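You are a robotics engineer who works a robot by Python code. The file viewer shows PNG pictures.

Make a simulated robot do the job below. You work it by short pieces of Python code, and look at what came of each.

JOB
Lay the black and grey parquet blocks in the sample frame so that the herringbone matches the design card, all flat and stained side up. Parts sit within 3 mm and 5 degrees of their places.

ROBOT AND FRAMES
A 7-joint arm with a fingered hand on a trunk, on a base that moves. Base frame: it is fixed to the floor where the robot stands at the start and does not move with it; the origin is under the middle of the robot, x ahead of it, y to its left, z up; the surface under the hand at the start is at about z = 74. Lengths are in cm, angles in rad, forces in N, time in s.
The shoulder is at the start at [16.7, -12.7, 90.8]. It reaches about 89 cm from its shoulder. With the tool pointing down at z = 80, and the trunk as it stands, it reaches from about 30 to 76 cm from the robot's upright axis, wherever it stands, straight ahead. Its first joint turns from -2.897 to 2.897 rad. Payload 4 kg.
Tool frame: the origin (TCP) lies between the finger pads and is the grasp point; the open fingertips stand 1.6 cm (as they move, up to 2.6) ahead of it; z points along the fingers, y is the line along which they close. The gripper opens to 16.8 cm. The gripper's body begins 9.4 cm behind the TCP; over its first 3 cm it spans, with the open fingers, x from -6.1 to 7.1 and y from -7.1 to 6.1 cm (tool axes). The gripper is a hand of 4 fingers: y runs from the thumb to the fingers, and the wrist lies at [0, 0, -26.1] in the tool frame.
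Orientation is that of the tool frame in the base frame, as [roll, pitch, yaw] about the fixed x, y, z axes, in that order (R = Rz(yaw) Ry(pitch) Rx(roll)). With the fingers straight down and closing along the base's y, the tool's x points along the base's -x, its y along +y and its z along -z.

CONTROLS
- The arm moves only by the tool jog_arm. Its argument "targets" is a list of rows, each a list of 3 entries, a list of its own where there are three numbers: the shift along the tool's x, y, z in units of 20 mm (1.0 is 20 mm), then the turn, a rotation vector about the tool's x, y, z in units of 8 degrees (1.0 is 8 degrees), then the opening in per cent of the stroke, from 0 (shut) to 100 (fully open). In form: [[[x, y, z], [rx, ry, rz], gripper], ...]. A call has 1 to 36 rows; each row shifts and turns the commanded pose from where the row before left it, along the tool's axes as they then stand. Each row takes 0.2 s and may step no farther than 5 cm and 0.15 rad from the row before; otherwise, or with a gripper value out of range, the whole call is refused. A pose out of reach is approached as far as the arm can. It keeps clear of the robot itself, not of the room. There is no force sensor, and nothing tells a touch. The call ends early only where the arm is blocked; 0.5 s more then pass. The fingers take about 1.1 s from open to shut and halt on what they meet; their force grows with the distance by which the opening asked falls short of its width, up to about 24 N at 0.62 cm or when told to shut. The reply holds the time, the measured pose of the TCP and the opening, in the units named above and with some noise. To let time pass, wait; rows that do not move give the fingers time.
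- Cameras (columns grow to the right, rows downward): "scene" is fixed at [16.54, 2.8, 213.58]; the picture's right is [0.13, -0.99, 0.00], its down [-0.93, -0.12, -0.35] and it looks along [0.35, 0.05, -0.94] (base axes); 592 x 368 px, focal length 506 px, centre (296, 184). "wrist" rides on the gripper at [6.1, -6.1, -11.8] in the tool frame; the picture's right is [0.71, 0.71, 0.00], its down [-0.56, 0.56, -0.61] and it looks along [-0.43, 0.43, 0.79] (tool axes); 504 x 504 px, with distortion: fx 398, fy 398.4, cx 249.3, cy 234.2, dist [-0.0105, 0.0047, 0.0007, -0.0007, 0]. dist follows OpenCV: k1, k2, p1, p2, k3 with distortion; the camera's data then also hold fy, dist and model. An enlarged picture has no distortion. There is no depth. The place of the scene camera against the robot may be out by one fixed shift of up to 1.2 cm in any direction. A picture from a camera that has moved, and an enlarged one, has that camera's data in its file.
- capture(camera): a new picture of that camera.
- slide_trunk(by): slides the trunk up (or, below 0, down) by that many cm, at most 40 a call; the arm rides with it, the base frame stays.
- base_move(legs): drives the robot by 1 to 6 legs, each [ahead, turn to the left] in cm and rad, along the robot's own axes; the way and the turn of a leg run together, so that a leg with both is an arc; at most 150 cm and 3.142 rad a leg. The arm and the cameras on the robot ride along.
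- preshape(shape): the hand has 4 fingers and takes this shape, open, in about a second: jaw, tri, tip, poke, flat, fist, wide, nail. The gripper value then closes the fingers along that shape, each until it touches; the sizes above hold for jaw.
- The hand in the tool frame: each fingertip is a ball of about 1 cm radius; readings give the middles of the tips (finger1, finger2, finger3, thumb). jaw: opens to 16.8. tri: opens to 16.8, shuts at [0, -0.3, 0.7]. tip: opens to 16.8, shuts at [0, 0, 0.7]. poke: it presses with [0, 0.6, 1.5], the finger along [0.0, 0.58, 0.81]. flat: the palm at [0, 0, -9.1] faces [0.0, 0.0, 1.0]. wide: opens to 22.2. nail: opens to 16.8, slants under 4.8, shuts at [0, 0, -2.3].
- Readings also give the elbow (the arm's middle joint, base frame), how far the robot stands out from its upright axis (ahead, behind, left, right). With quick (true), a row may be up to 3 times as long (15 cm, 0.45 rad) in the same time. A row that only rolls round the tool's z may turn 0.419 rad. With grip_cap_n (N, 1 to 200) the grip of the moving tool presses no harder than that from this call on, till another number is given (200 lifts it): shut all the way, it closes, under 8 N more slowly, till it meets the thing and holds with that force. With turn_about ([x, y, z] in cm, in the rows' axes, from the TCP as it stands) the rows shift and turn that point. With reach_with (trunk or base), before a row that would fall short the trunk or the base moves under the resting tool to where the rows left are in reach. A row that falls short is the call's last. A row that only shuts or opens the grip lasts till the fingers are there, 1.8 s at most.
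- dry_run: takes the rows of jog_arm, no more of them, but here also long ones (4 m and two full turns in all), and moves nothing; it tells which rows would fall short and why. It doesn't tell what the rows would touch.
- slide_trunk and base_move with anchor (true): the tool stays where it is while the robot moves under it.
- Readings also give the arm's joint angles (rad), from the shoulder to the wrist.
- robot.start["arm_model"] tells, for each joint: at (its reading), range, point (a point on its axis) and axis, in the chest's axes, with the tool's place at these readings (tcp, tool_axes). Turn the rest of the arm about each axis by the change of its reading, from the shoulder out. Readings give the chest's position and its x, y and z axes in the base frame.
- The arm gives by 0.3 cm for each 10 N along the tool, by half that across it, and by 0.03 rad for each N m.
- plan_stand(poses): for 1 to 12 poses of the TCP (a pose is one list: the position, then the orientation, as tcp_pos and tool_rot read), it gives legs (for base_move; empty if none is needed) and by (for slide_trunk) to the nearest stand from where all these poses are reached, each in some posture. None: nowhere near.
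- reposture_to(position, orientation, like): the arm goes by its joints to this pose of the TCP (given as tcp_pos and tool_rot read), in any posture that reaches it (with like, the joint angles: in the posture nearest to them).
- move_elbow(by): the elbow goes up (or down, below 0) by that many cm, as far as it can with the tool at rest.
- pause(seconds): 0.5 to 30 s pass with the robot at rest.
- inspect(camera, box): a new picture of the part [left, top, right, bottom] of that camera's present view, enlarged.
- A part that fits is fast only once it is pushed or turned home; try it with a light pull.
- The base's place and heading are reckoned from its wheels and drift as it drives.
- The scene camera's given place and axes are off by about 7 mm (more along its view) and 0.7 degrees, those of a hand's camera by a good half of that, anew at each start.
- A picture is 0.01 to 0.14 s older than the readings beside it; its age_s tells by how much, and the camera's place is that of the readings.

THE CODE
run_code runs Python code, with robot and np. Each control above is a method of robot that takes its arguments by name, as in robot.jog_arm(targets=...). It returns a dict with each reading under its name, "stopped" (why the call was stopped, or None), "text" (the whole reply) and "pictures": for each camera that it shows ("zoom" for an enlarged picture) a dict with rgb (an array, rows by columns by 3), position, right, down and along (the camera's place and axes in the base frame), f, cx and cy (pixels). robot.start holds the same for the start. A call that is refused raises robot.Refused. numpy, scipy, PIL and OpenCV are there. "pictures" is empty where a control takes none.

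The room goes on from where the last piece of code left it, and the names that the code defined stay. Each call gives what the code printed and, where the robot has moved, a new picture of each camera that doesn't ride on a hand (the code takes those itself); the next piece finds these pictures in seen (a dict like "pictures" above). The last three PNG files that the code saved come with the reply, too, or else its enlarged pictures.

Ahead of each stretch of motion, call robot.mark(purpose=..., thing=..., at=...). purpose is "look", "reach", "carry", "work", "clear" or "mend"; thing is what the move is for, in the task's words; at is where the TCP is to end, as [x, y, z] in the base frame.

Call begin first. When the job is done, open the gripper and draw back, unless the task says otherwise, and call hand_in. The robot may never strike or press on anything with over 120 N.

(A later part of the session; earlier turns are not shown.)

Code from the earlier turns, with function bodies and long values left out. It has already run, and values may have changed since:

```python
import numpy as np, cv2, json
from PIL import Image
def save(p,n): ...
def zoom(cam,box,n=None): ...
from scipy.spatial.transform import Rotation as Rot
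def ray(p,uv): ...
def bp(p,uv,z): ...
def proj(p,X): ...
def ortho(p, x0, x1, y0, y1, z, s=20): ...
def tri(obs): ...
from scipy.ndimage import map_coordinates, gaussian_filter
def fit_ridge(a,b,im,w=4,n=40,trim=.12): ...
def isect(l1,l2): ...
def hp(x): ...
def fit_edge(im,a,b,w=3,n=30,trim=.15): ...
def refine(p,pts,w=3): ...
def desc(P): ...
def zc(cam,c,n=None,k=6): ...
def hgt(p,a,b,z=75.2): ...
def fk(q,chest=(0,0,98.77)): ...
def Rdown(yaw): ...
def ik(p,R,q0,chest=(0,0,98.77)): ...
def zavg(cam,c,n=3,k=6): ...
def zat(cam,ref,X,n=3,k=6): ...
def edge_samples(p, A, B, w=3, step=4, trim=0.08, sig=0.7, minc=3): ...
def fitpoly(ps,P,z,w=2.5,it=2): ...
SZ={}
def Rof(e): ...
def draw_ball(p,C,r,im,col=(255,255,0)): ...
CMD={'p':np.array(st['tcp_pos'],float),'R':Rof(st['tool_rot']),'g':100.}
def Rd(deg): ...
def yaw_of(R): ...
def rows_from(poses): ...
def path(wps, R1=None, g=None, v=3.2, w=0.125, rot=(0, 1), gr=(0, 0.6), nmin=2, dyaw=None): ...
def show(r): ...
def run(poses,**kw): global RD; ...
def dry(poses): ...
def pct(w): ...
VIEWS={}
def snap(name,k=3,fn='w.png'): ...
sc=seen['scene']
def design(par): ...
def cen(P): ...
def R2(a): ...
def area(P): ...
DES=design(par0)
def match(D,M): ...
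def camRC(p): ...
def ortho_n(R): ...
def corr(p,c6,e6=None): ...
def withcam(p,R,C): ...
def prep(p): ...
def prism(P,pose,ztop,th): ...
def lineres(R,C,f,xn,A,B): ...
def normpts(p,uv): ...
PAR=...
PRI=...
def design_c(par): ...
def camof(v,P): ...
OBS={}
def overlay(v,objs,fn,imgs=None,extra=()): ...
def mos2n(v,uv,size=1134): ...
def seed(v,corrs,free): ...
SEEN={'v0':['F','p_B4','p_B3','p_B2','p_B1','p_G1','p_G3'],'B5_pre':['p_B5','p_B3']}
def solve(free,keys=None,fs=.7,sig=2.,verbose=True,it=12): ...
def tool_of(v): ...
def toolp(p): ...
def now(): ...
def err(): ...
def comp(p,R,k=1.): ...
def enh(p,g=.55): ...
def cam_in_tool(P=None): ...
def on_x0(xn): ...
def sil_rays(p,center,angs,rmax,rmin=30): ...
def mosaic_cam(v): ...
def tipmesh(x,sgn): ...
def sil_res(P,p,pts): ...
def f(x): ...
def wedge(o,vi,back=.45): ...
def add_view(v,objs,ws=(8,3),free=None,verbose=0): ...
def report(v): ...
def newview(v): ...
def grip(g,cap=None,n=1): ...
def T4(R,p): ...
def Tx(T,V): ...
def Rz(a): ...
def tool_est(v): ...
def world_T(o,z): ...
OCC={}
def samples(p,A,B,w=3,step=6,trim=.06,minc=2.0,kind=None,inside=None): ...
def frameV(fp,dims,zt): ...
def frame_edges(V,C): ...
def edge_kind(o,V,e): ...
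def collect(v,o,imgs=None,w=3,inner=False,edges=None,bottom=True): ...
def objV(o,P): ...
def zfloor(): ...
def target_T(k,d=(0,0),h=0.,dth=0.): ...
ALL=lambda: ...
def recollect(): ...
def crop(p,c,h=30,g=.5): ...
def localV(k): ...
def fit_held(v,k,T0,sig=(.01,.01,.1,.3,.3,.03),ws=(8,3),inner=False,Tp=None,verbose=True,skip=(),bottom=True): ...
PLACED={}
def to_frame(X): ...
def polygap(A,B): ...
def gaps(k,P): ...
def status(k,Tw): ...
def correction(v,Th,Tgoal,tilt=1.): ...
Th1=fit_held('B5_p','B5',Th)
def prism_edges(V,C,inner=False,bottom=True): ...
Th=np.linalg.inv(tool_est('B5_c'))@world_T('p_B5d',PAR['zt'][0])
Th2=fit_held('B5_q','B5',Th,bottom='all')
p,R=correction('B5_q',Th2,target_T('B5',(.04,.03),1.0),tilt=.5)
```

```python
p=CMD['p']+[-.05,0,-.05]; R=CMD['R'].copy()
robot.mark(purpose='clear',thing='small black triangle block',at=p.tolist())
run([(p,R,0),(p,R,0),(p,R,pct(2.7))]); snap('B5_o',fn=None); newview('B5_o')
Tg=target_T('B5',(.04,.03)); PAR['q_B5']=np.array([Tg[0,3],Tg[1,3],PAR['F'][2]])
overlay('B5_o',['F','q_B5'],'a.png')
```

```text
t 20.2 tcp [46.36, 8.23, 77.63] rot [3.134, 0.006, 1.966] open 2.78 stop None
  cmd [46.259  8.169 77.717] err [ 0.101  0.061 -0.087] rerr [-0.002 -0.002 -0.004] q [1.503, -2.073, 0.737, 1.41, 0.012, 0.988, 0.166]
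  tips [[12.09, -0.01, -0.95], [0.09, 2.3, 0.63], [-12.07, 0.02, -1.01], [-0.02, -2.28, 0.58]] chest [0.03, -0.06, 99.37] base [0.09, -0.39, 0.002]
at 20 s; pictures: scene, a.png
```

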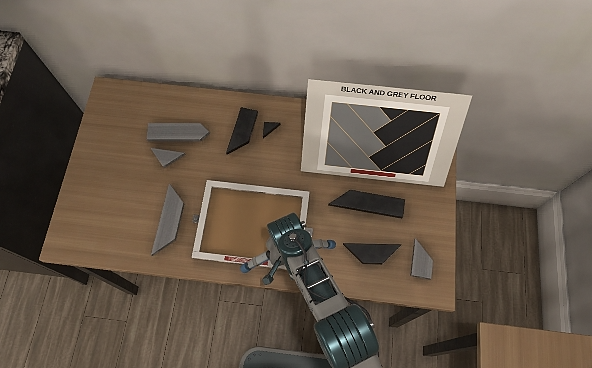

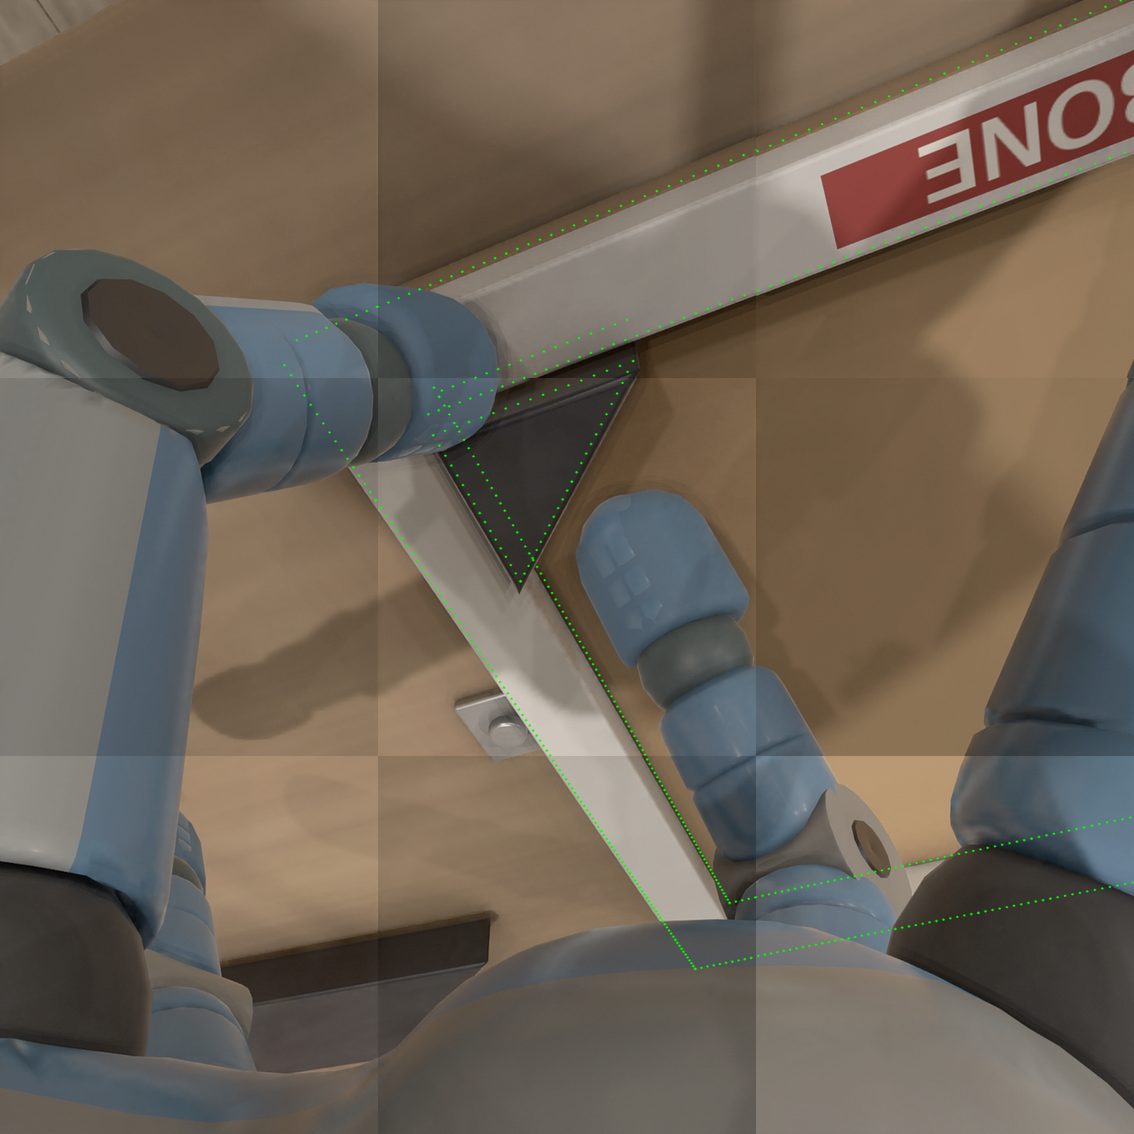

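```python
def qV(o): return lambda:objV(o,PAR)
OCC['B5_o']={'q_B5':qV('q_B5')}
add_view('B5_o',['F'],ws=(12,3))
SEEN['B5_o']=['F','q_B5']
for w in (12,4,3): collect('B5_o','q_B5',w=w,bottom=False); solve(['q_B5'],keys=[('B5_o','q_B5')],fs=max(.7,w/4),verbose=0) if len(OBS[('B5_o','q_B5')])>1 else None
report('B5_o'); status('B5',world_T('q_B5',zfloor()))
z=zavg('wrist',(240,205),2,4); overlay('B5_o',['F','q_B5'],'a.png',imgs=[z]); Image.fromarray(enh(z,.5)).resize((1008,1008),Image.BICUBIC).save('b.png')
```

```text
B5_o e [-0.0003, -0.0006, 0.0001, -0.0657, 0.047, -0.0745]
  F [55.077, 19.809, 0.002] 5-6:40/-0.1 9-10:40/0.1 2-3:40/-0.0 14-15:40/0.1 15-12:11/0.1
  q_B5 [46.826, 7.832, -0.01] 1-2:36/-0.0 2-0:40/-0.1
B5 offset [0.215, 0.002, 0.0] rot [0.0, 0.0, -0.0116] underside [0.0, 0.0, 0.0] gaps {'S': 0.269, 'E': 0.05}
at 20 s; pictures: a.png, b.png
```

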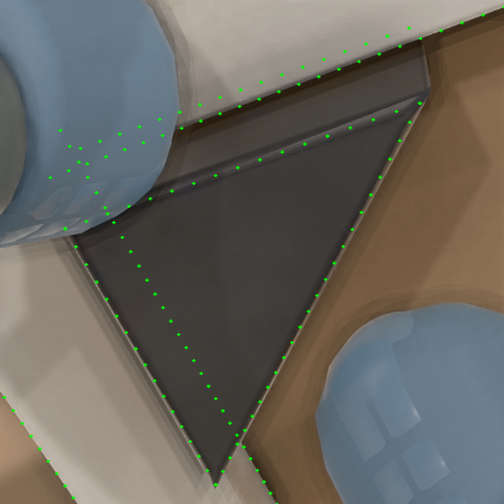

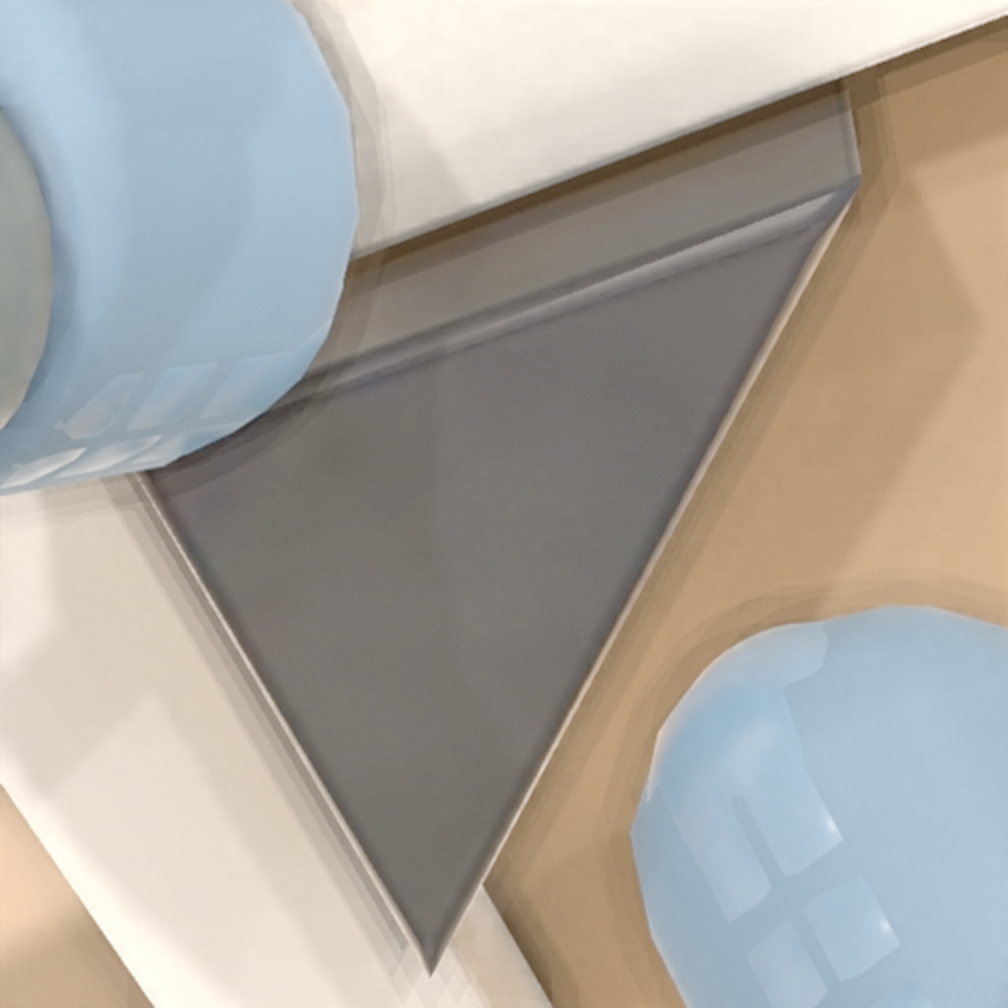

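```python
PLACED['B5']='q_B5'
def chain(*segs):
    # segs: functions that each plan from the end of the one before
    keep=dict(CMD); out=[]
    for s in segs:
        pl=s(); out+=pl; CMD['p'],CMD['R'],CMD['g']=pl[-1]
    CMD.update(keep); return out
def transit(e,R1,g=None,up=3.5,down=2.0,arc=1.0,v=3.4,dyaw=None,rot=(.12,.88),gr=(.25,.7),via=None):
    c=CMD['p'].copy(); e=np.array(e,float); d=(e-c)*[1,1,0]; u=d/np.linalg.norm(d)
    mid=(c+e)/2; mid[2]=max(c[2]+up,e[2]+down)+arc
    wps=[c+[0,0,up*.4],c+[0,0,up]+u*1.2]+([mid] if via is None else [np.array(x,float) for x in via])+[e+[0,0,down]-u*1.5,e]
    return path(wps,R1,g,v=v,rot=rot,gr=gr,dyaw=dyaw)
def grasp_of(o,axis):
    P=PAR[o]; return np.array([P[0],P[1]]),np.degrees(P[2])+axis
g,psi=grasp_of('p_B4',-45); print(g,psi)
ZTOP=lambda:PAR['zt'][0]+1.5
robot.mark(purpose='reach',thing='black trapezoid block',at=[g[0],g[1],ZTOP()+1.05])
pl=transit([g[0],g[1],ZTOP()+3.6],Rd(psi),pct(7.2),up=3,down=1.5,arc=.3); dry(pl); run(pl); print(err())
snap('B4_h',fn=None); add_view('B4_h',['p_B4'],ws=(12,3),verbose=1); overlay('B4_h',['p_B4','p_B3','p_G4','F'],'a.png')
SZ['q1']=[zat('scene',sc,np.r_[PAR['q_B5'][:2],76])]; save(dict(rgb=np.clip(SZ['q1'][0]['rgb'],0,255)),'b.png')
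```

```text
[ 51.14  -14.416] -84.31709567878912
12 every row is in reach
fingertips at the last pose, as now bent (base frame): [[50.0, -2.3, 80.3], [53.5, -14.1, 78.7], [52.4, -26.3, 80.3], [48.9, -14.5, 78.7]]
t 23.0 tcp [51.22, -14.41, 79.33] rot [3.14, -0.004, 1.673] open 7.25 stop None
  cmd [ 51.14  -14.416  79.306] err [0.08  0.006 0.024] rerr [ 0.004 -0.001  0.003] q [1.674, -1.717, 0.737, 1.351, -0.009, 1.054, -0.052]
  tips [[12.39, 0.03, -1.33], [-0.01, 4.58, 0.72], [-12.37, -0.07, -1.3], [0.03, -4.46, 0.51]] chest [0.01, 0.15, 99.39] base [0.09, -0.39, 0.002]
(array([ 0.102, -0.007,  0.078]), array([0.004, 0.004, 0.004]))
B4_h e [0.0008, -0.0017, -0.0001, -0.0786, 0.0691, -0.0904]
  p_B4 [51.121, -14.425, -0.686] 4-5:40/-0.1 5-6:35/10.9 2-3:40/0.1 3-0:40/0.0
at 23 s; pictures: scene, a.png, b.png
```

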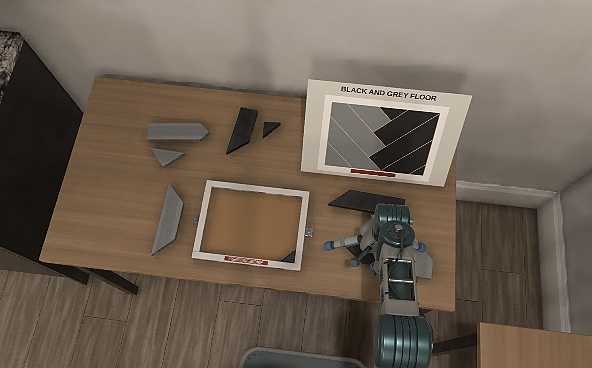

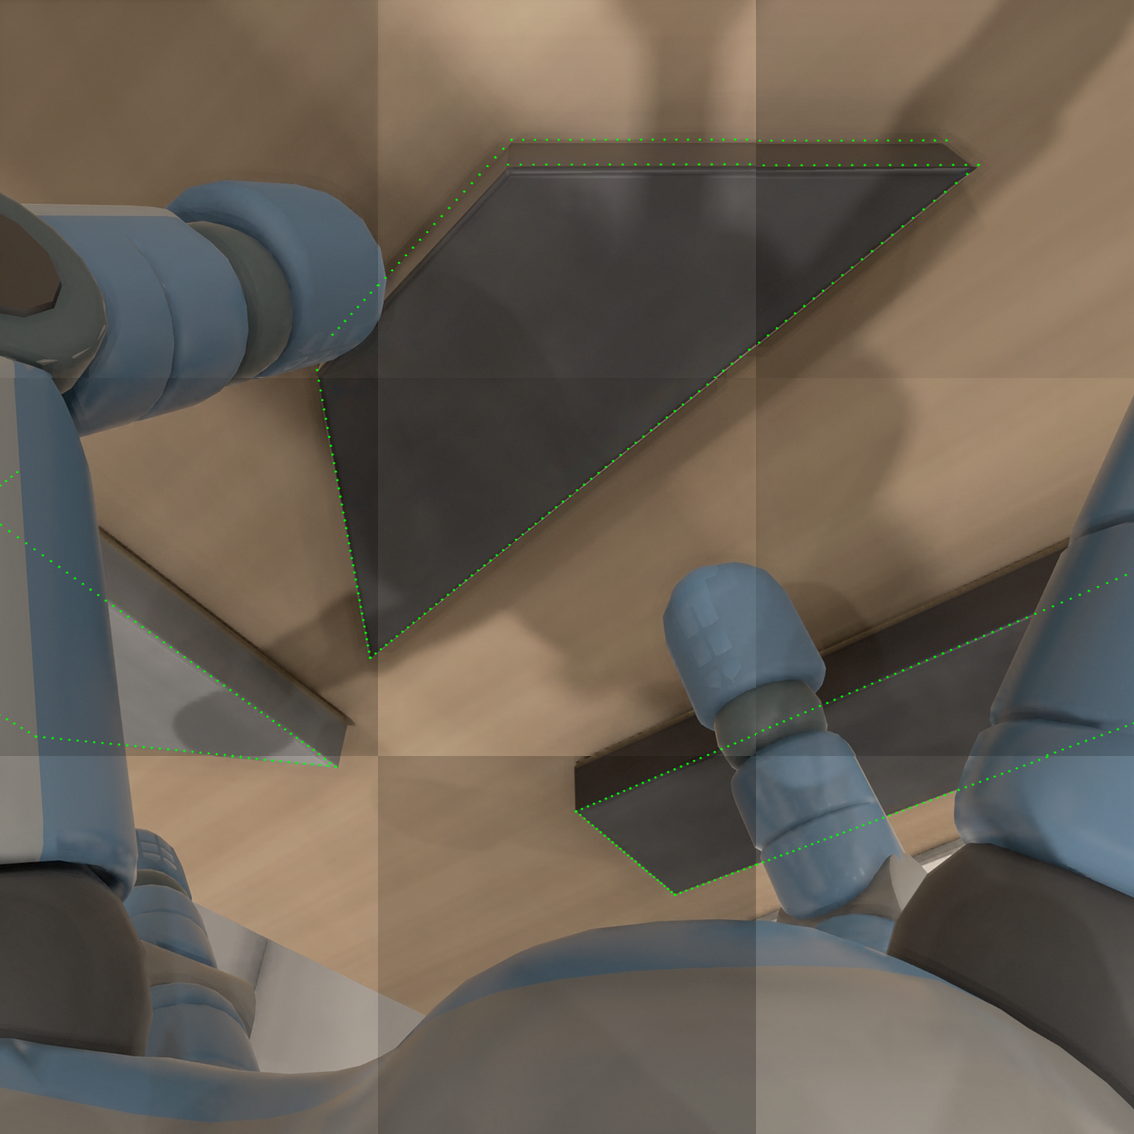

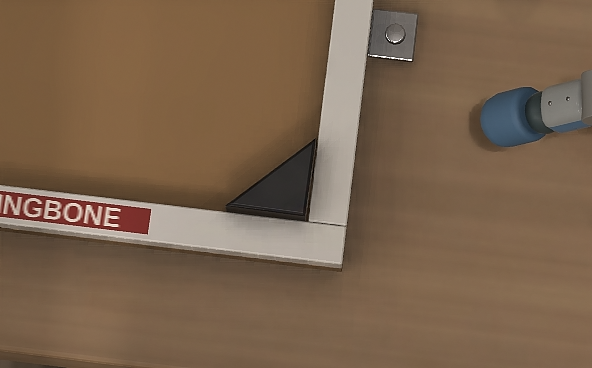

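```python
R,C=camof('B4_h',PAR); V=objV('p_B4',PAR); ims=[]
for i in (0,1,2,3):
    p=zavg('wrist',proj(withcam(VIEWS['B4_h']['full'],R,C),V[i])[0],2,6); q=withcam(p,R,C); c=np.round(proj(q,(V[i]+V[i+4])/2)[0]).astype(int); h=70
    im=cv2.resize(enh(p,.5)[c[1]-h:c[1]+h,c[0]-h:c[0]+h],(560,560),interpolation=cv2.INTER_CUBIC)
    for a,b in [(i,(i+1)%4),(i,(i-1)%4),(i+4,(i+1)%4+4),(i+4,(i-1)%4+4)]:
        d=(V[b]-V[a])/np.linalg.norm(V[b]-V[a])
        for s in np.arange(0,1,.1):
            u=(proj(q,V[a]+d*s)[0]-(c-h)+.5)*4-.5; cv2.circle(im,tuple(np.round(u).astype(int)),2,(0,255,0) if a<4 else (255,0,0),-1)
    ims.append(im)
Image.fromarray(np.vstack([np.hstack(ims[:2]),np.hstack(ims[2:])])).save('a.png')
```

```text
at 23 s; pictures: a.png
```

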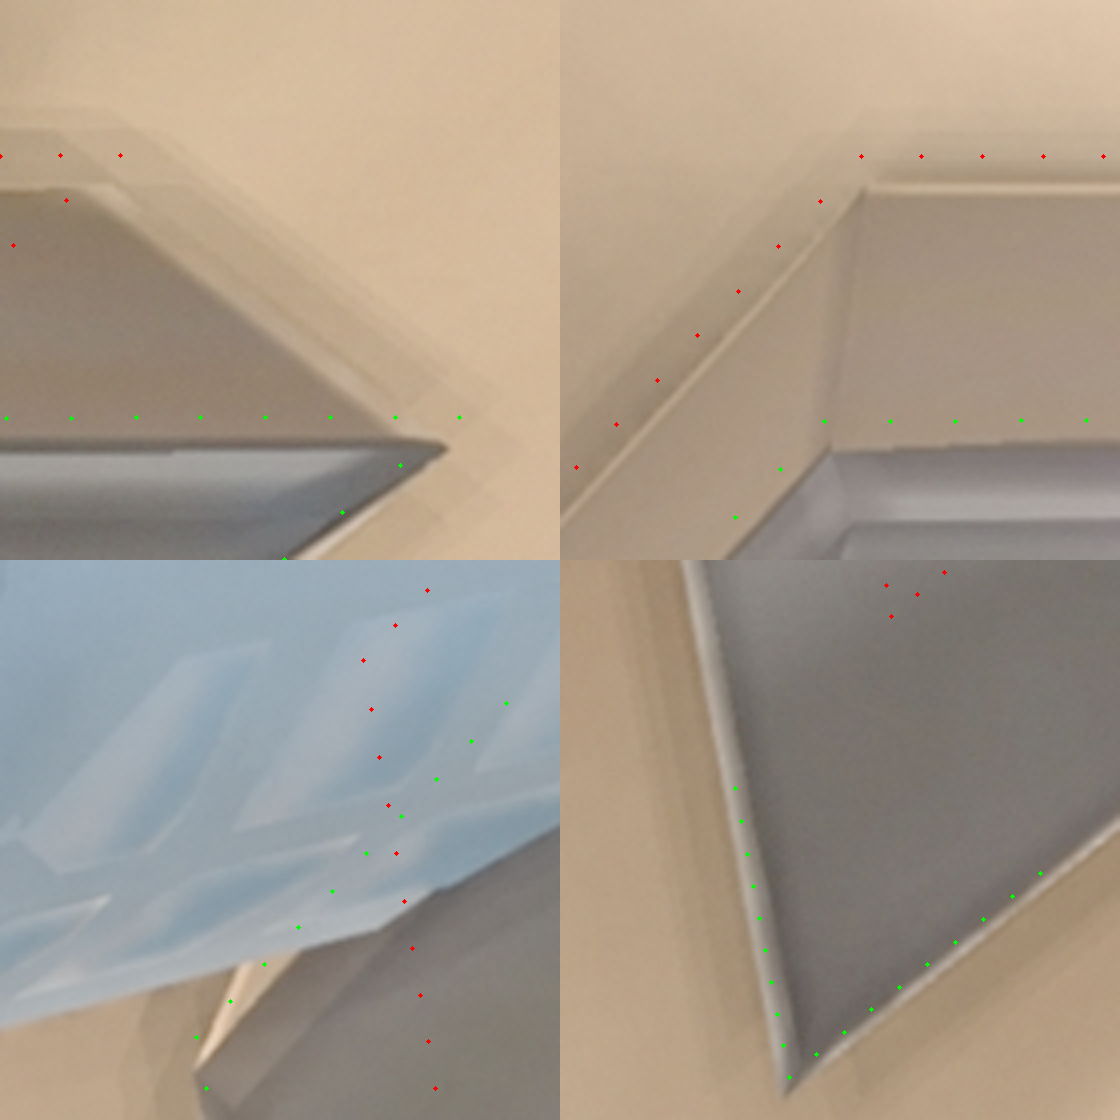

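```python
samples_old=samples
def samples(p,A,B,w=3,step=6,trim=.06,minc=2.0,kind=None,inside=None):
    if kind not in('chroma','chroma_in'): return samples_old(p,A,B,w,step,trim,minc,kind,inside)
    im=p['_im']; R,C=camRC(p); A=np.array(A);B=np.array(B)
    da,db=(A-C)@R[:,2],(B-C)@R[:,2]
    if max(da,db)<3: return np.zeros((0,2))
    if da<3: A=A+(B-A)*(3-da)/(db-da)
    elif db<3: B=B+(A-B)*(3-db)/(da-db)
    a,b=proj(p,[A,B]); Lp=np.linalg.norm(b-a)
    if Lp<10: return np.zeros((0,2))
    n=int(np.clip(Lp/step,4,1500)); tr=min((w+6)/Lp,.4); ts=np.linspace(tr,1-tr,n); c=a+ts[:,None]*(b-a)
    d=(b-a)/Lp; nn=np.array([-d[1],d[0]]); M=A if da>db else B
    if (proj(p,M+.05*inside)[0]-proj(p,M)[0])@nn>0: nn=-nn
    m=(w+3)*np.abs(nn)+5
    c=c[(c[:,0]>m[0])&(c[:,1]>m[1])&(c[:,0]<im.shape[1]-m[0]-1)&(c[:,1]<im.shape[0]-m[1]-1)]
    if len(c)==0: return np.zeros((0,2))
    s=np.arange(-w-3,w+3.01,.25); q=c[:,None,:]+s[None,:,None]*nn
    V=[cv2.remap(im,(q[...,0]+o*d[0]).astype(np.float32),(q[...,1]+o*d[1]).astype(np.float32),cv2.INTER_LINEAR) for o in (-4.5,-3,-1.5,0,1.5,3,4.5)]
    v=np.mean(V,0); ch=v[...,0]-1.12*v[...,2]
    g=gaussian_filter(ch[:,4:]-ch[:,:-4],(0,2),mode='nearest')[:,10:-10]; s2=s[12:-12]
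    vi,vo=v[:,:-24],v[:,24:]; ri=(vi[...,2]+1)/(vi[...,0]+1); ro=(vo[...,2]+1)/(vo[...,0]+1)
    pk=np.zeros(g.shape,bool); pk[:,1:-1]=(g[:,1:-1]>=g[:,:-2])&(g[:,1:-1]>=g[:,2:])
    gg=np.where(pk&(ri>.76)&(ri<1.16)&(ro<ri-.12),g,0); i=gg.argmax(1); ar=np.arange(len(i)); gm=gg[ar,i]
    gt=np.linalg.norm(V[6]-V[0],axis=-1)[:,12:-12][ar,i]/9
    ok=(gm>1.5)&(gt<.25*gm+.3)
    i=np.clip(i,1,len(s2)-2); y0,y1,y2=g[ar,i-1],g[ar,i],g[ar,i+1]; off=np.clip(.25*.5*(y0-y2)/(y0-2*y1+y2-1e-9),-.25,.25)
    return (c+(s2[i]+off)[:,None]*nn)[ok]
def prism_edges(V,C,inner=False,bottom=False,tmax=.45):
    n=len(V)//2; E=[]; up=V[0]-V[n]; up=up/np.linalg.norm(up)
    for i in range(n):
        j=(i+1)%n; nr=np.cross(V[j]-V[i],up); nr/=np.linalg.norm(nr); d=C-V[i]; t=(nr@d)/(up@d)
        if t<=tmax or inner: E.append((i,j))
        if bottom=='all' and t>0: E.append((n+i,n+j))
    return E
def edge_kind(o,V,e):
    if o[0]=='F':
        i=e[0]%4; nr=np.cross(V[(i+1)%4]-V[i],[0,0,1.]); nr/=np.linalg.norm(nr)
        ins=-nr if e[0]<8 else nr
        return ('white',ins) if e[0]//4 in (0,2) else ('whitefoot',np.array([0,0,1.]))
    n=len(V)//2
    if e[0]>=n: return ('black' if o[2]=='B' else 'grey'),np.array([0,0,1.])*np.sign((V[0]-V[n])[2])
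    ins=V[:n].mean(0)-(V[e[0]]+V[e[1]])/2
    return 'chroma',ins/np.linalg.norm(ins)
_pe=prism_edges
def recollect(w=3):
    for v in SEEN:
        for o in SEEN[v]: collect(v,o,w=w)
    R,C=camof('scene',PAR)
    for k in DES: collect('scene','p_'+k,SZ[k],2.5,edges=prism_edges(objV('p_'+k,PAR),C,tmax=0.02 if k[0]=='G' else .45))
    collect('scene','F',SZ['F'],2.5)
SEEN['B4_h']=['p_B4','p_B3','p_G4']
recollect(6); solve(ALL(),fs=1.5,verbose=0); recollect(); solve(ALL(),verbose=2)
for k in ('B5','B4','G3','B1'): status(k,target_T(k))
status('B5',world_T('q_B5',zfloor()))
```

```text
scene [0.0037, 0.0015, 0.0084, 0.4295, 0.4859, 0.9905] +- [0.002, 0.002, 0.001, 0.336, 0.336, 0.182]
hand [0.0013, 0.0015, 0.0053, 0.297, -0.0259, 0.4322] +- [0.001, 0.001, 0.001, 0.059, 0.074, 0.081]
zt [74.1871] +- [0.099]
th [1.5, 0.0] +- [0.005, 0.005]
F [55.0259, 19.7819, 0.0016] +- [0.078, 0.078, 0.001]
dims [19.4912, 26.4782, 1.7714, 1.4966, 0.9163] +- [0.032, 0.045, 0.009, 0.033, 0.02]
des [26.3932, 19.337, 7.5859, -0.6333, 7.7496, 0.0228] +- [0.055, 0.078, 0.048, 0.061, 0.019, 0.006]
p_G1 [72.706, 48.2871, 0.7498] +- [0.118, 0.137, 0.005]
p_G2 [53.5591, 43.3477, 2.3313] +- [0.111, 0.111, 0.003]
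p_G3 [81.0089, 46.9599, -2.2378] +- [0.128, 0.143, 0.004]
p_G4 [49.8538, -27.9806, -0.8537] +- [0.078, 0.059, 0.006]
p_B1 [85.7835, 19.2473, -2.2904] +- [0.112, 0.103, 0.01]
p_B2 [84.5639, 27.1259, -2.4774] +- [0.124, 0.109, 0.003]
p_B3 [65.3162, -13.1155, 2.2907] +- [0.068, 0.064, 0.002]
p_B4 [51.107, -14.4898, -0.6856] +- [0.056, 0.055, 0.002]
p_B5 [66.0753, -29.3364, -0.3787] +- [0.068, 0.066, 0.004]
e_v0 [0.0017, 0.0001, 0.0008, 0.0108, 0.0022, 0.0329] +- [0.001, 0.001, 0.001, 0.053, 0.054, 0.041]
e_B5_pre [-0.0003, -0.0001, -0.0, -0.0944, 0.0185, -0.0254] +- [0.001, 0.001, 0.001, 0.036, 0.033, 0.046]
e_B5_at [-0.0007, -0.0006, -0.0008, -0.0025, 0.0925, -0.0872] +- [0.001, 0.001, 0.001, 0.036, 0.03, 0.044]
p_B5b [64.3281, -29.0771, -0.3855] +- [0.068, 0.068, 0.006]
e_B5_h [-0.0007, -0.0014, -0.0005, -0.0379, 0.0204, 0.0773] +- [0.001, 0.001, 0.001, 0.03, 0.03, 0.033]
p_B5c [64.3179, -29.0812, -0.4241] +- [0.068, 0.067, 0.004]
e_B5_g [-0.0012, -0.0026, 0.0004, 0.029, -0.086, -0.0001] +- [0.001, 0.001, 0.001, 0.03, 0.029, 0.033]
e_B5_c [-0.0012, -0.0022, 0.0001, 0.04, -0.083, -0.0096] +- [0.001, 0.001, 0.001, 0.029, 0.029, 0.033]
p_B5d [64.3972, -29.1531, -0.4196] +- [0.07, 0.069, 0.007]
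e_B5_p [0.0, -0.0009, -0.0003, -0.0153, 0.0486, 0.0396] +- [0.001, 0.001, 0.001, 0.028, 0.034, 0.033]
e_B5_q [-0.0014, -0.0021, 0.0011, 0.0718, -0.0125, -0.1029] +- [0.001, 0.001, 0.001, 0.028, 0.035, 0.033]
e_B5_r [-0.0019, -0.0009, -0.0007, -0.113, -0.1173, -0.0393] +- [0.001, 0.001, 0.001, 0.028, 0.035, 0.032]
e_B5_o [-0.0006, -0.0009, 0.0001, -0.0616, 0.0351, -0.0687] +- [0.001, 0.001, 0.001, 0.027, 0.035, 0.032]
q_B5 [46.7535, 7.7761, -0.0127] +- [698.103, 715.997, 0.005]
e_B4_h [0.0015, -0.0012, -0.0009, -0.0969, 0.0775, -0.032] +- [0.001, 0.001, 0.001, 0.028, 0.033, 0.031]
('scene', 'p_G1') 0-1:22/0.1 2-0:34/0.1
('scene', 'p_G2') 2-3:23/0.0 3-0:40/0.0
('scene', 'p_G3') 0-1:11/-0.1 1-2:40/0.0 2-3:16/-0.1
('scene', 'p_G4') 2-3:18/-0.0 3-0:27/-0.1
('scene', 'p_B1') 0-1:16/-0.0 1-2:14/-0.0 2-0:22/-0.1
('scene', 'p_B2') 0-1:16/0.1 1-2:40/0.1 3-0:31/0.1
('scene', 'p_B3') 0-1:16/0.1 1-2:40/0.2 2-3:25/0.2 3-0:40/0.1
('scene', 'p_B4') 0-1:27/-0.3 1-2:19/-0.5 2-3:24/-0.3 3-0:40/-0.3
('scene', 'p_B5') 0-1:12/-0.7 1-2:11/0.5 2-0:17/-0.1
('scene', 'F') 0-1:40/0.1 12-13:40/-0.0 5-6:40/-0.0 9-10:40/-0.0 6-7:40/-0.1 10-11:40/0.1 3-0:40/-0.3 15-12:40/0.0
('v0', 'F') 0-1:40/0.3 12-13:40/-0.5 5-6:40/0.1 9-10:40/-0.0 6-7:40/0.8 10-11:40/-0.2 3-0:40/-0.1 15-12:40/0.2
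('v0', 'p_B4') 0-1:40/0.1 3-0:40/0.0
('v0', 'p_B3') 1-2:30/0.0 2-3:34/0.1
('v0', 'p_B2') 0-1:10/-0.0 1-2:39/-0.0
('v0', 'p_B1') 0-1:14/0.1 1-2:9/-0.1
('v0', 'p_G1') 0-1:11/-0.1 2-0:16/-0.2
('v0', 'p_G3') 0-1:6/-0.2 1-2:14/0.2
('B5_pre', 'p_B5') 0-1:33/0.2 1-2:12/0.0 2-0:36/0.1
('B5_pre', 'p_B3') 0-1:13/0.1 1-2:26/-0.0
('B5_at', 'p_B3') 0-1:32/-0.0 1-2:10/0.1
('B5_at', 'p_B5b') 0-1:25/0.1 1-2:6/0.2 2-0:7/0.2
('B5_h', 'p_B5c') 1-2:19/0.0 2-0:5/0.4
('B5_h', 'p_B3') 0-1:40/0.0 1-2:11/0.1 3-0:11/0.2
('B5_g', 'p_B5c') 1-2:26/0.0 2-0:38/-0.0
('B5_g', 'p_B3') 0-1:40/-0.0 3-0:17/0.1
('B5_c', 'p_B5d') 1-2:24/0.0 2-0:15/0.0
('B5_c', 'p_B3') 0-1:40/-0.0 1-2:11/0.2 3-0:18/0.2
('B5_p', 'F') 5-6:40/-0.0 9-10:40/-0.0 2-3:40/-0.1 14-15:40/0.0 15-12:8/0.2
('B5_p', 'p_B3') 1-2:22/0.0 2-3:17/-0.3
('B5_q', 'F') 5-6:40/0.1 9-10:40/-0.1 2-3:40/-0.0 14-15:40/0.0 15-12:8/0.0
('B5_r', 'F') 5-6:40/-0.0 9-10:40/0.0 2-3:40/-0.0 14-15:40/0.0 15-12:9/0.4
('B5_o', 'F') 5-6:40/-0.1 9-10:40/0.0 2-3:40/-0.0 14-15:40/0.1 15-12:11/0.1
('B5_o', 'q_B5') 2-0:22/0.0
('B4_h', 'p_B4') 0-1:40/-0.1 1-2:26/-0.0 2-3:20/-0.1 3-0:40/-0.5
('B4_h', 'p_B3') 0-1:28/-0.1 1-2:33/0.1
('B4_h', 'p_G4') 3-0:9/0.3
B5 offset [-0.0, 0.0, 0.0] rot [0.0, 0.0, -0.0] underside [0.0, 0.0, 0.0] gaps {'S': 0.1, 'E': 0.065}
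B4 offset [0.0, 0.0, 0.0] rot [0.0, 0.0, -0.0] underside [0.0, 0.0, 0.0, 0.0] gaps {'S': 0.1, 'E': 0.065, 'B5': -0.04}
G3 offset [-0.0, 0.0, 0.0] rot [0.0, 0.0, -0.0] underside [0.0, 0.0, 0.0, 0.0, 0.0] gaps {'N': 0.1, 'W': 0.065}
B1 offset [-0.0, 0.0, 0.0] rot [0.0, 0.0, -0.0] underside [0.0, 0.0, 0.0] gaps {'N': 0.1}
B5 offset [0.121, -0.052, 0.0] rot [0.0, 0.0, -0.0142] underside [0.0, 0.0, 0.0] gaps {'S': 0.204, 'E': -0.022}
at 23 s; pictures: none, as the robot has not moved
```

```python
PRI['q_B5']=(PAR['q_B5'].copy(),np.array([.3,.3,.03]))
def goto_true(v,p,R):
    Tt=tool_est(v); return CMD['p']+np.array(p)-Tt[:3,3], R@Tt[:3,:3].T@CMD['R']
g,psi=grasp_of('p_B4',-45)
p,R=goto_true('B4_h',[g[0],g[1],ZTOP()+1.05],Rd(psi)); print(p-CMD['p'])
robot.mark(purpose='reach',thing='black trapezoid block',at=p.tolist())
run(path([p],R,v=.7)+[(p,R,CMD['g']),(p,R,pct(4.8))],grip_cap_n=200)
snap('B4_c',fn=None); PAR['p_B4b']=PAR['p_B4'].copy(); add_view('B4_c',['p_B3'],ws=(12,3)); add_view('B4_c',['p_B3','p_B4b'],ws=(12,3),verbose=1); overlay('B4_c',['p_B4b','p_B3','p_G4'],'a.png')
Th=np.linalg.inv(tool_est('B4_c'))@world_T('p_B4b',PAR['zt'][0]); print(Th); Th0=fit_held('B4_c','B4',Th,sig=(.03,.03,.1,.3,.3,.1))
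```

```text
[-0.047 -0.157 -2.614]
t 25.7 tcp [51.14, -14.49, 77.04] rot [3.141, 0.004, 1.672] open 4.77 stop None
  cmd [ 51.093 -14.572  76.692] err [0.047 0.082 0.348] rerr [0.002 0.001 0.004] q [1.672, -1.721, 0.775, 1.372, 0.01, 0.993, -0.063]
  tips [[11.7, 0.03, -0.63], [0.0, 2.49, 0.33], [-11.7, -0.05, -0.63], [-0.03, -2.91, 0.39]] chest [-0.04, 0.17, 99.4] base [0.09, -0.39, 0.002]
B4_c e [0.0006, -0.0003, -0.0005, -0.0542, -0.0534, 0.0182]
  p_B3 [65.32, -13.117, 2.291] 0-1:15/-0.0
  p_B4b [51.107, -14.49, -0.686] 
[[-0.708  0.706 -0.005  0.007]
 [ 0.706  0.708  0.001 -0.09 ]
 [ 0.004 -0.003 -1.     2.87 ]
 [ 0.     0.     0.     1.   ]]
Traceback (most recent call last):
  File "code43", line 10, in <module>
    Th=np.linalg.inv(tool_est('B4_c'))@world_T('p_B4b',PAR['zt'][0]); print(Th); Th0=fit_held('B4_c','B4',Th,sig=(.03,.03,.1,.3,.3,.1))
                                                                                     ~~~~~~~~^^^^^^^^^^^^^^^^^^^^^^^^^^^^^^^^^^^^^^^^^^
  File "code35", line 20, in fit_held
    r=rr(x); J=np.array([(rr(x+1e-5*np.eye(6)[j])-r)/1e-5 for j in range(6)]).T; wt=1/(1+(r/fs)**2)/4; Wp=np.diag(1/np.array(sig)**2)
  File "code35", line 18, in rr
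    V=Tx(mk(x),L); return np.concatenate([lineres(Rc,Cc,1190,X,V[e[0]],V[e[1]]) for e,X in ob])
                          ~~~~~~~~~~~~~~^^^^^^^^^^^^^^^^^^^^^^^^^^^^^^^^^^^^^^^^^^^^^^^^^^^^^^^
ValueError: need at least one array to concatenate
at 26 s; pictures: scene, a.png
```

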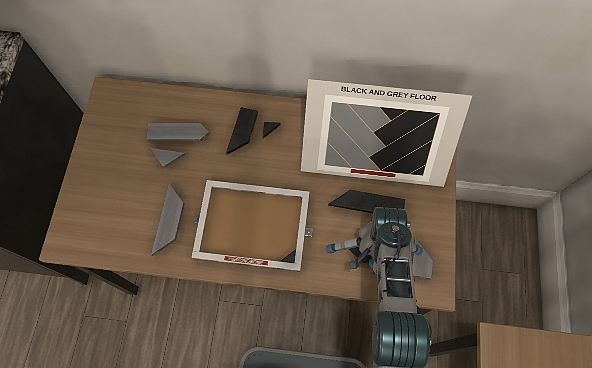

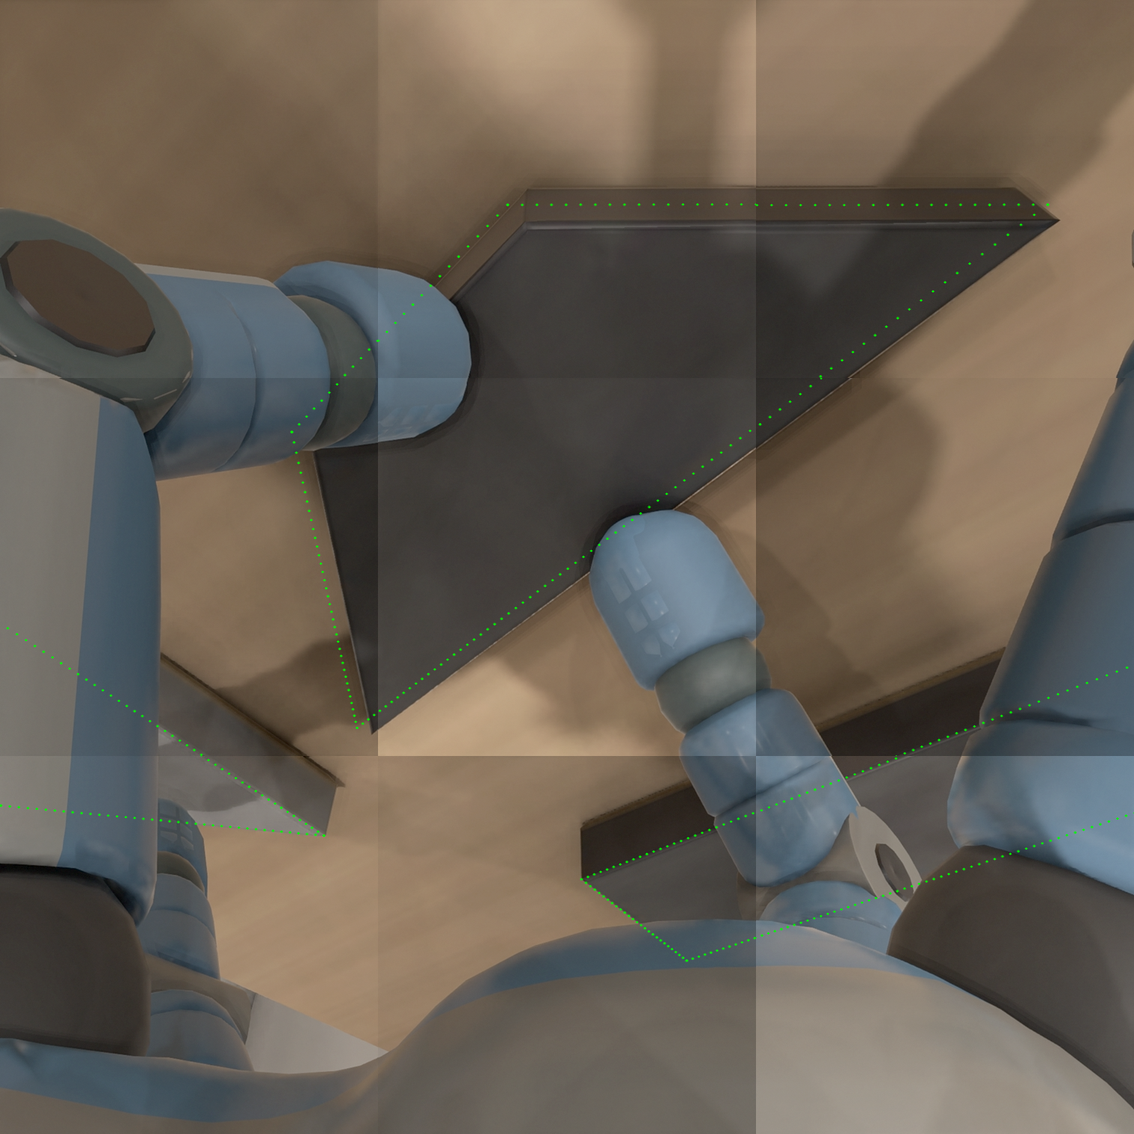

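```python
PAR['p_B4b'][0]+=.4; PRI['p_B4b']=(PAR['p_B4b'].copy(),np.array([1,1,.1]))
add_view('B4_c',['p_B3','p_G4','p_B4b'],ws=(12,5,3),verbose=1)
def grasp_of(o,axis,along=0.):
    P=PAR[o]; psi=P[2]+np.radians(axis); n=np.array([-np.sin(psi),np.cos(psi)]); V=objV(o,PAR); s=(V[:,:2]-P[:2])@n
    return P[:2]+n*(s.max()+s.min())/2+along*np.array([n[1],-n[0]]),np.degrees(psi)
g,psi=grasp_of('p_B4b',-45); print(g,psi,np.ptp((objV('p_B4b',PAR)[:,:2])@R2(np.radians(psi)),axis=0))
off=tool_est('B4_h')[:3,3]-VIEWS['B4_h']['cmd'][0]; print(off)
p=np.r_[g,ZTOP()+.62]-off; R=CMD['R'].copy(); c=CMD['p'].copy()
robot.mark(purpose='mend',thing='black trapezoid block',at=p.tolist())
up=c+[0,0,1.0]
run([(c+[0,0,.5],R,CMD['g']),(up,R,CMD['g']),(up,R,pct(7.0))]+[((up+p)/2,R,pct(7.0)),(p+[0,0,.2],R,pct(7.0)),(p,R,pct(7.0))])
snap('B4_d',fn=None); PAR['p_B4c']=PAR['p_B4b'].copy(); PRI['p_B4c']=(PAR['p_B4b'].copy(),np.array([1,1,.1]))
add_view('B4_d',['p_B3','p_G4','p_B4c'],ws=(14,5,3),verbose=1); overlay('B4_d',['p_B4c','p_B3','p_G4'],'a.png')
print(np.linalg.inv(tool_est('B4_d'))@world_T('p_B4c',PAR['zt'][0]))
```

```text
B4_c e [0.001, -0.0, -0.001, -0.0779, -0.0517, 0.0199]
  p_B3 [65.318, -13.122, 2.29] 0-1:15/-0.1
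  p_B4b [51.414, -14.432, -0.684] 0-1:40/-0.0 1-2:23/0.0 2-3:12/-0.1 3-0:40/-0.1
  p_G4 [49.857, -27.987, -0.854] 3-0:28/0.1
[ 50.958 -14.479] -84.16213830253913 [16.188  5.434]
[0.02  0.083 0.043]
t 27.9 tcp [50.92, -14.56, 76.3] rot [-3.141, 0.004, 1.672] open 6.9 stop None
  cmd [ 50.938 -14.562  76.258] err [-0.018  0.002  0.042] rerr [0.002 0.003 0.004] q [1.669, -1.716, 0.763, 1.391, 0.01, 0.986, -0.063]
  tips [[12.41, 0.09, -1.34], [0.04, 4.44, 0.68], [-12.38, -0.01, -1.18], [-0.05, -4.51, 0.66]] chest [0.03, -0.07, 98.68] base [0.09, -0.39, 0.002]
B4_d e [-0.0006, -0.0008, -0.0013, -0.03, -0.0609, 0.0176]
  p_B3 [65.323, -13.123, 2.29] 0-1:5/-0.1
  p_G4 [49.863, -27.987, -0.854] 3-0:32/0.0
  p_B4c [51.391, -14.442, -0.683] 0-1:40/-0.0 1-2:25/0.1 2-3:10/-0.1 3-0:40/0.0
[[-0.707  0.707 -0.004  0.053]
 [ 0.707  0.707 -0.001  0.461]
 [ 0.002 -0.004 -1.     2.13 ]
 [ 0.     0.     0.     1.   ]]
at 28 s; pictures: scene, a.png
```

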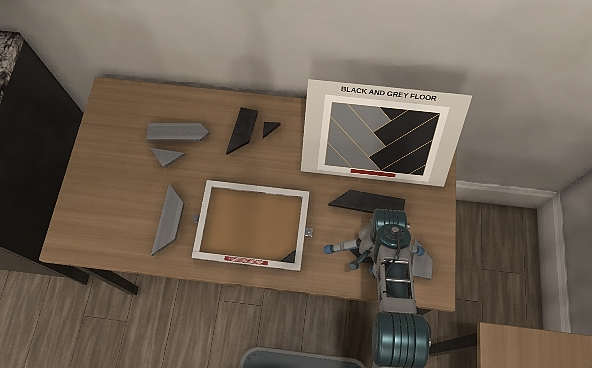

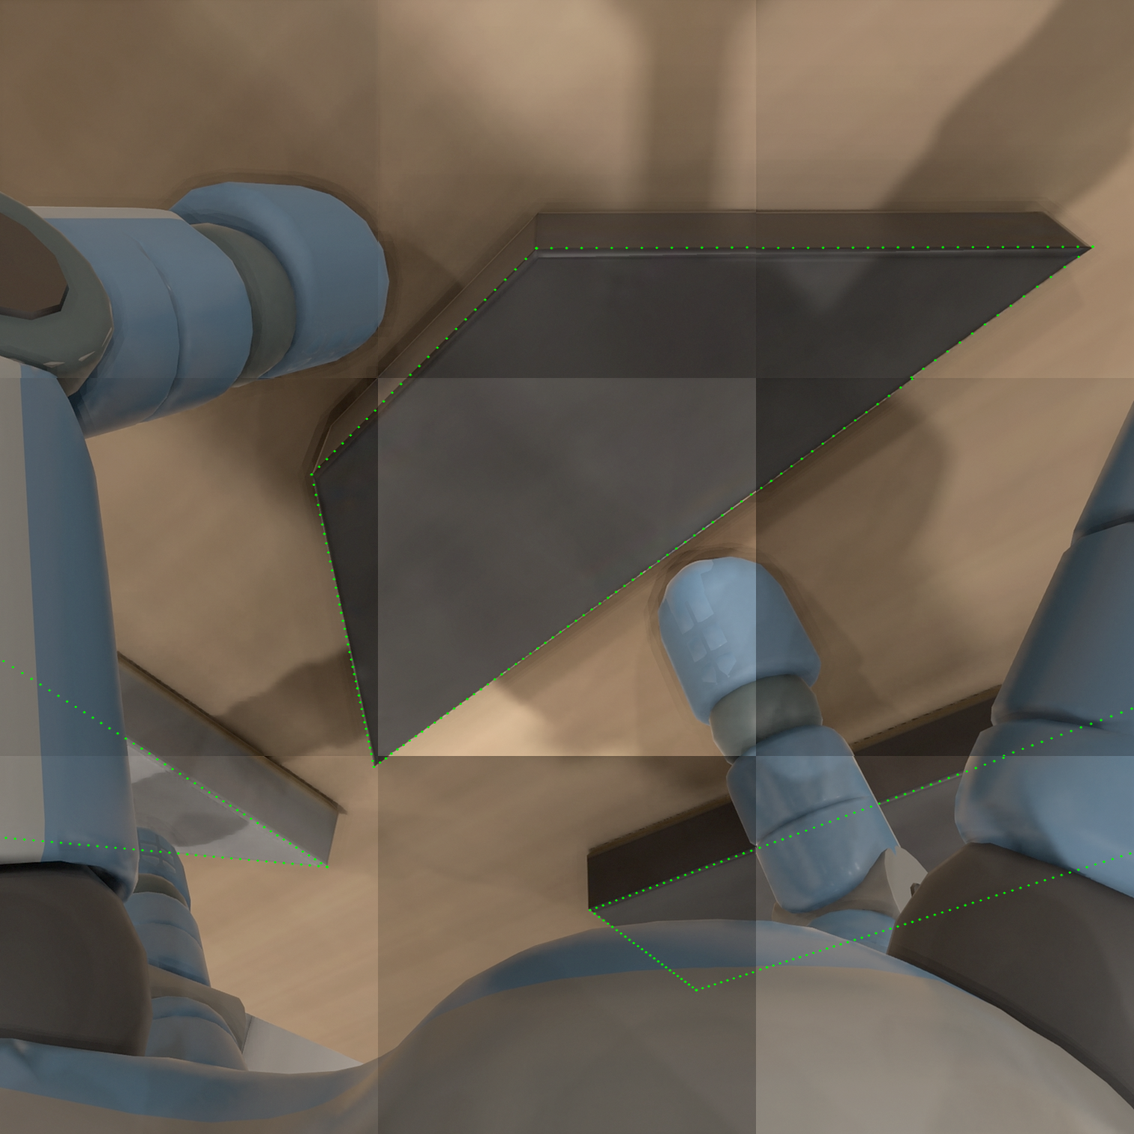

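```python
robot.mark(purpose='reach',thing='black trapezoid block',at=CMD['p'].tolist())
grip(pct(4.9),7)
def new_obj(o,src,sig=(1,1,.1)): PAR[o]=np.array(PAR[src] if isinstance(src,str) else src,float).copy(); PRI[o]=(PAR[o].copy(),np.array(sig,float))
snap('B4_e',fn=None); new_obj('p_B4d','p_B4c')
add_view('B4_e',['p_B3','p_G4','p_B4d'],ws=(14,5,3),verbose=1); overlay('B4_e',['p_B4d','p_B3','p_G4'],'a.png')
Th=np.linalg.inv(tool_est('B4_e'))@world_T('p_B4d',PAR['zt'][0]); print(Th); Th0=fit_held('B4_e','B4',Th,sig=(.03,.03,.1,.3,.3,.1))
```

```text
t 29.2 tcp [50.91, -14.47, 76.3] rot [-3.141, 0.004, 1.672] open 5.14 stop None
  cmd [ 50.938 -14.562  76.258] err [-0.028  0.092  0.042] rerr [0.002 0.003 0.004] q [1.669, -1.716, 0.764, 1.393, 0.01, 0.984, -0.063]
  tips [[11.3, 0.01, -0.44], [-0.02, 3.62, 0.56], [-11.24, -0.02, -0.37], [0.0, -3.26, 0.59]] chest [0.02, -0.08, 98.68] base [0.09, -0.39, 0.002]
B4_e e [-0.0005, -0.0009, -0.0017, -0.0322, -0.0311, 0.0164]
  p_B3 [65.327, -13.127, 2.29] 0-1:5/-0.4
  p_G4 [49.866, -27.989, -0.854] 3-0:22/0.0
  p_B4d [51.531, -14.412, -0.683] 0-1:40/-0.0 1-2:23/0.1 3-0:40/0.0
[[-0.706  0.708 -0.004  0.048]
 [ 0.708  0.706 -0.001  0.627]
 [ 0.002 -0.004 -1.     2.078]
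 [ 0.     0.     0.     1.   ]]
held B4 d [0.0003, 0.0005, 0.0005, -0.0016, 0.0005, 0.0018] sd [0.014, 0.005, 0.006, 0.042, 0.038, 0.08] 0-1:60/-0.0 1-2:23/0.0 3-0:60/0.0
at 29 s; pictures: scene, a.png
```

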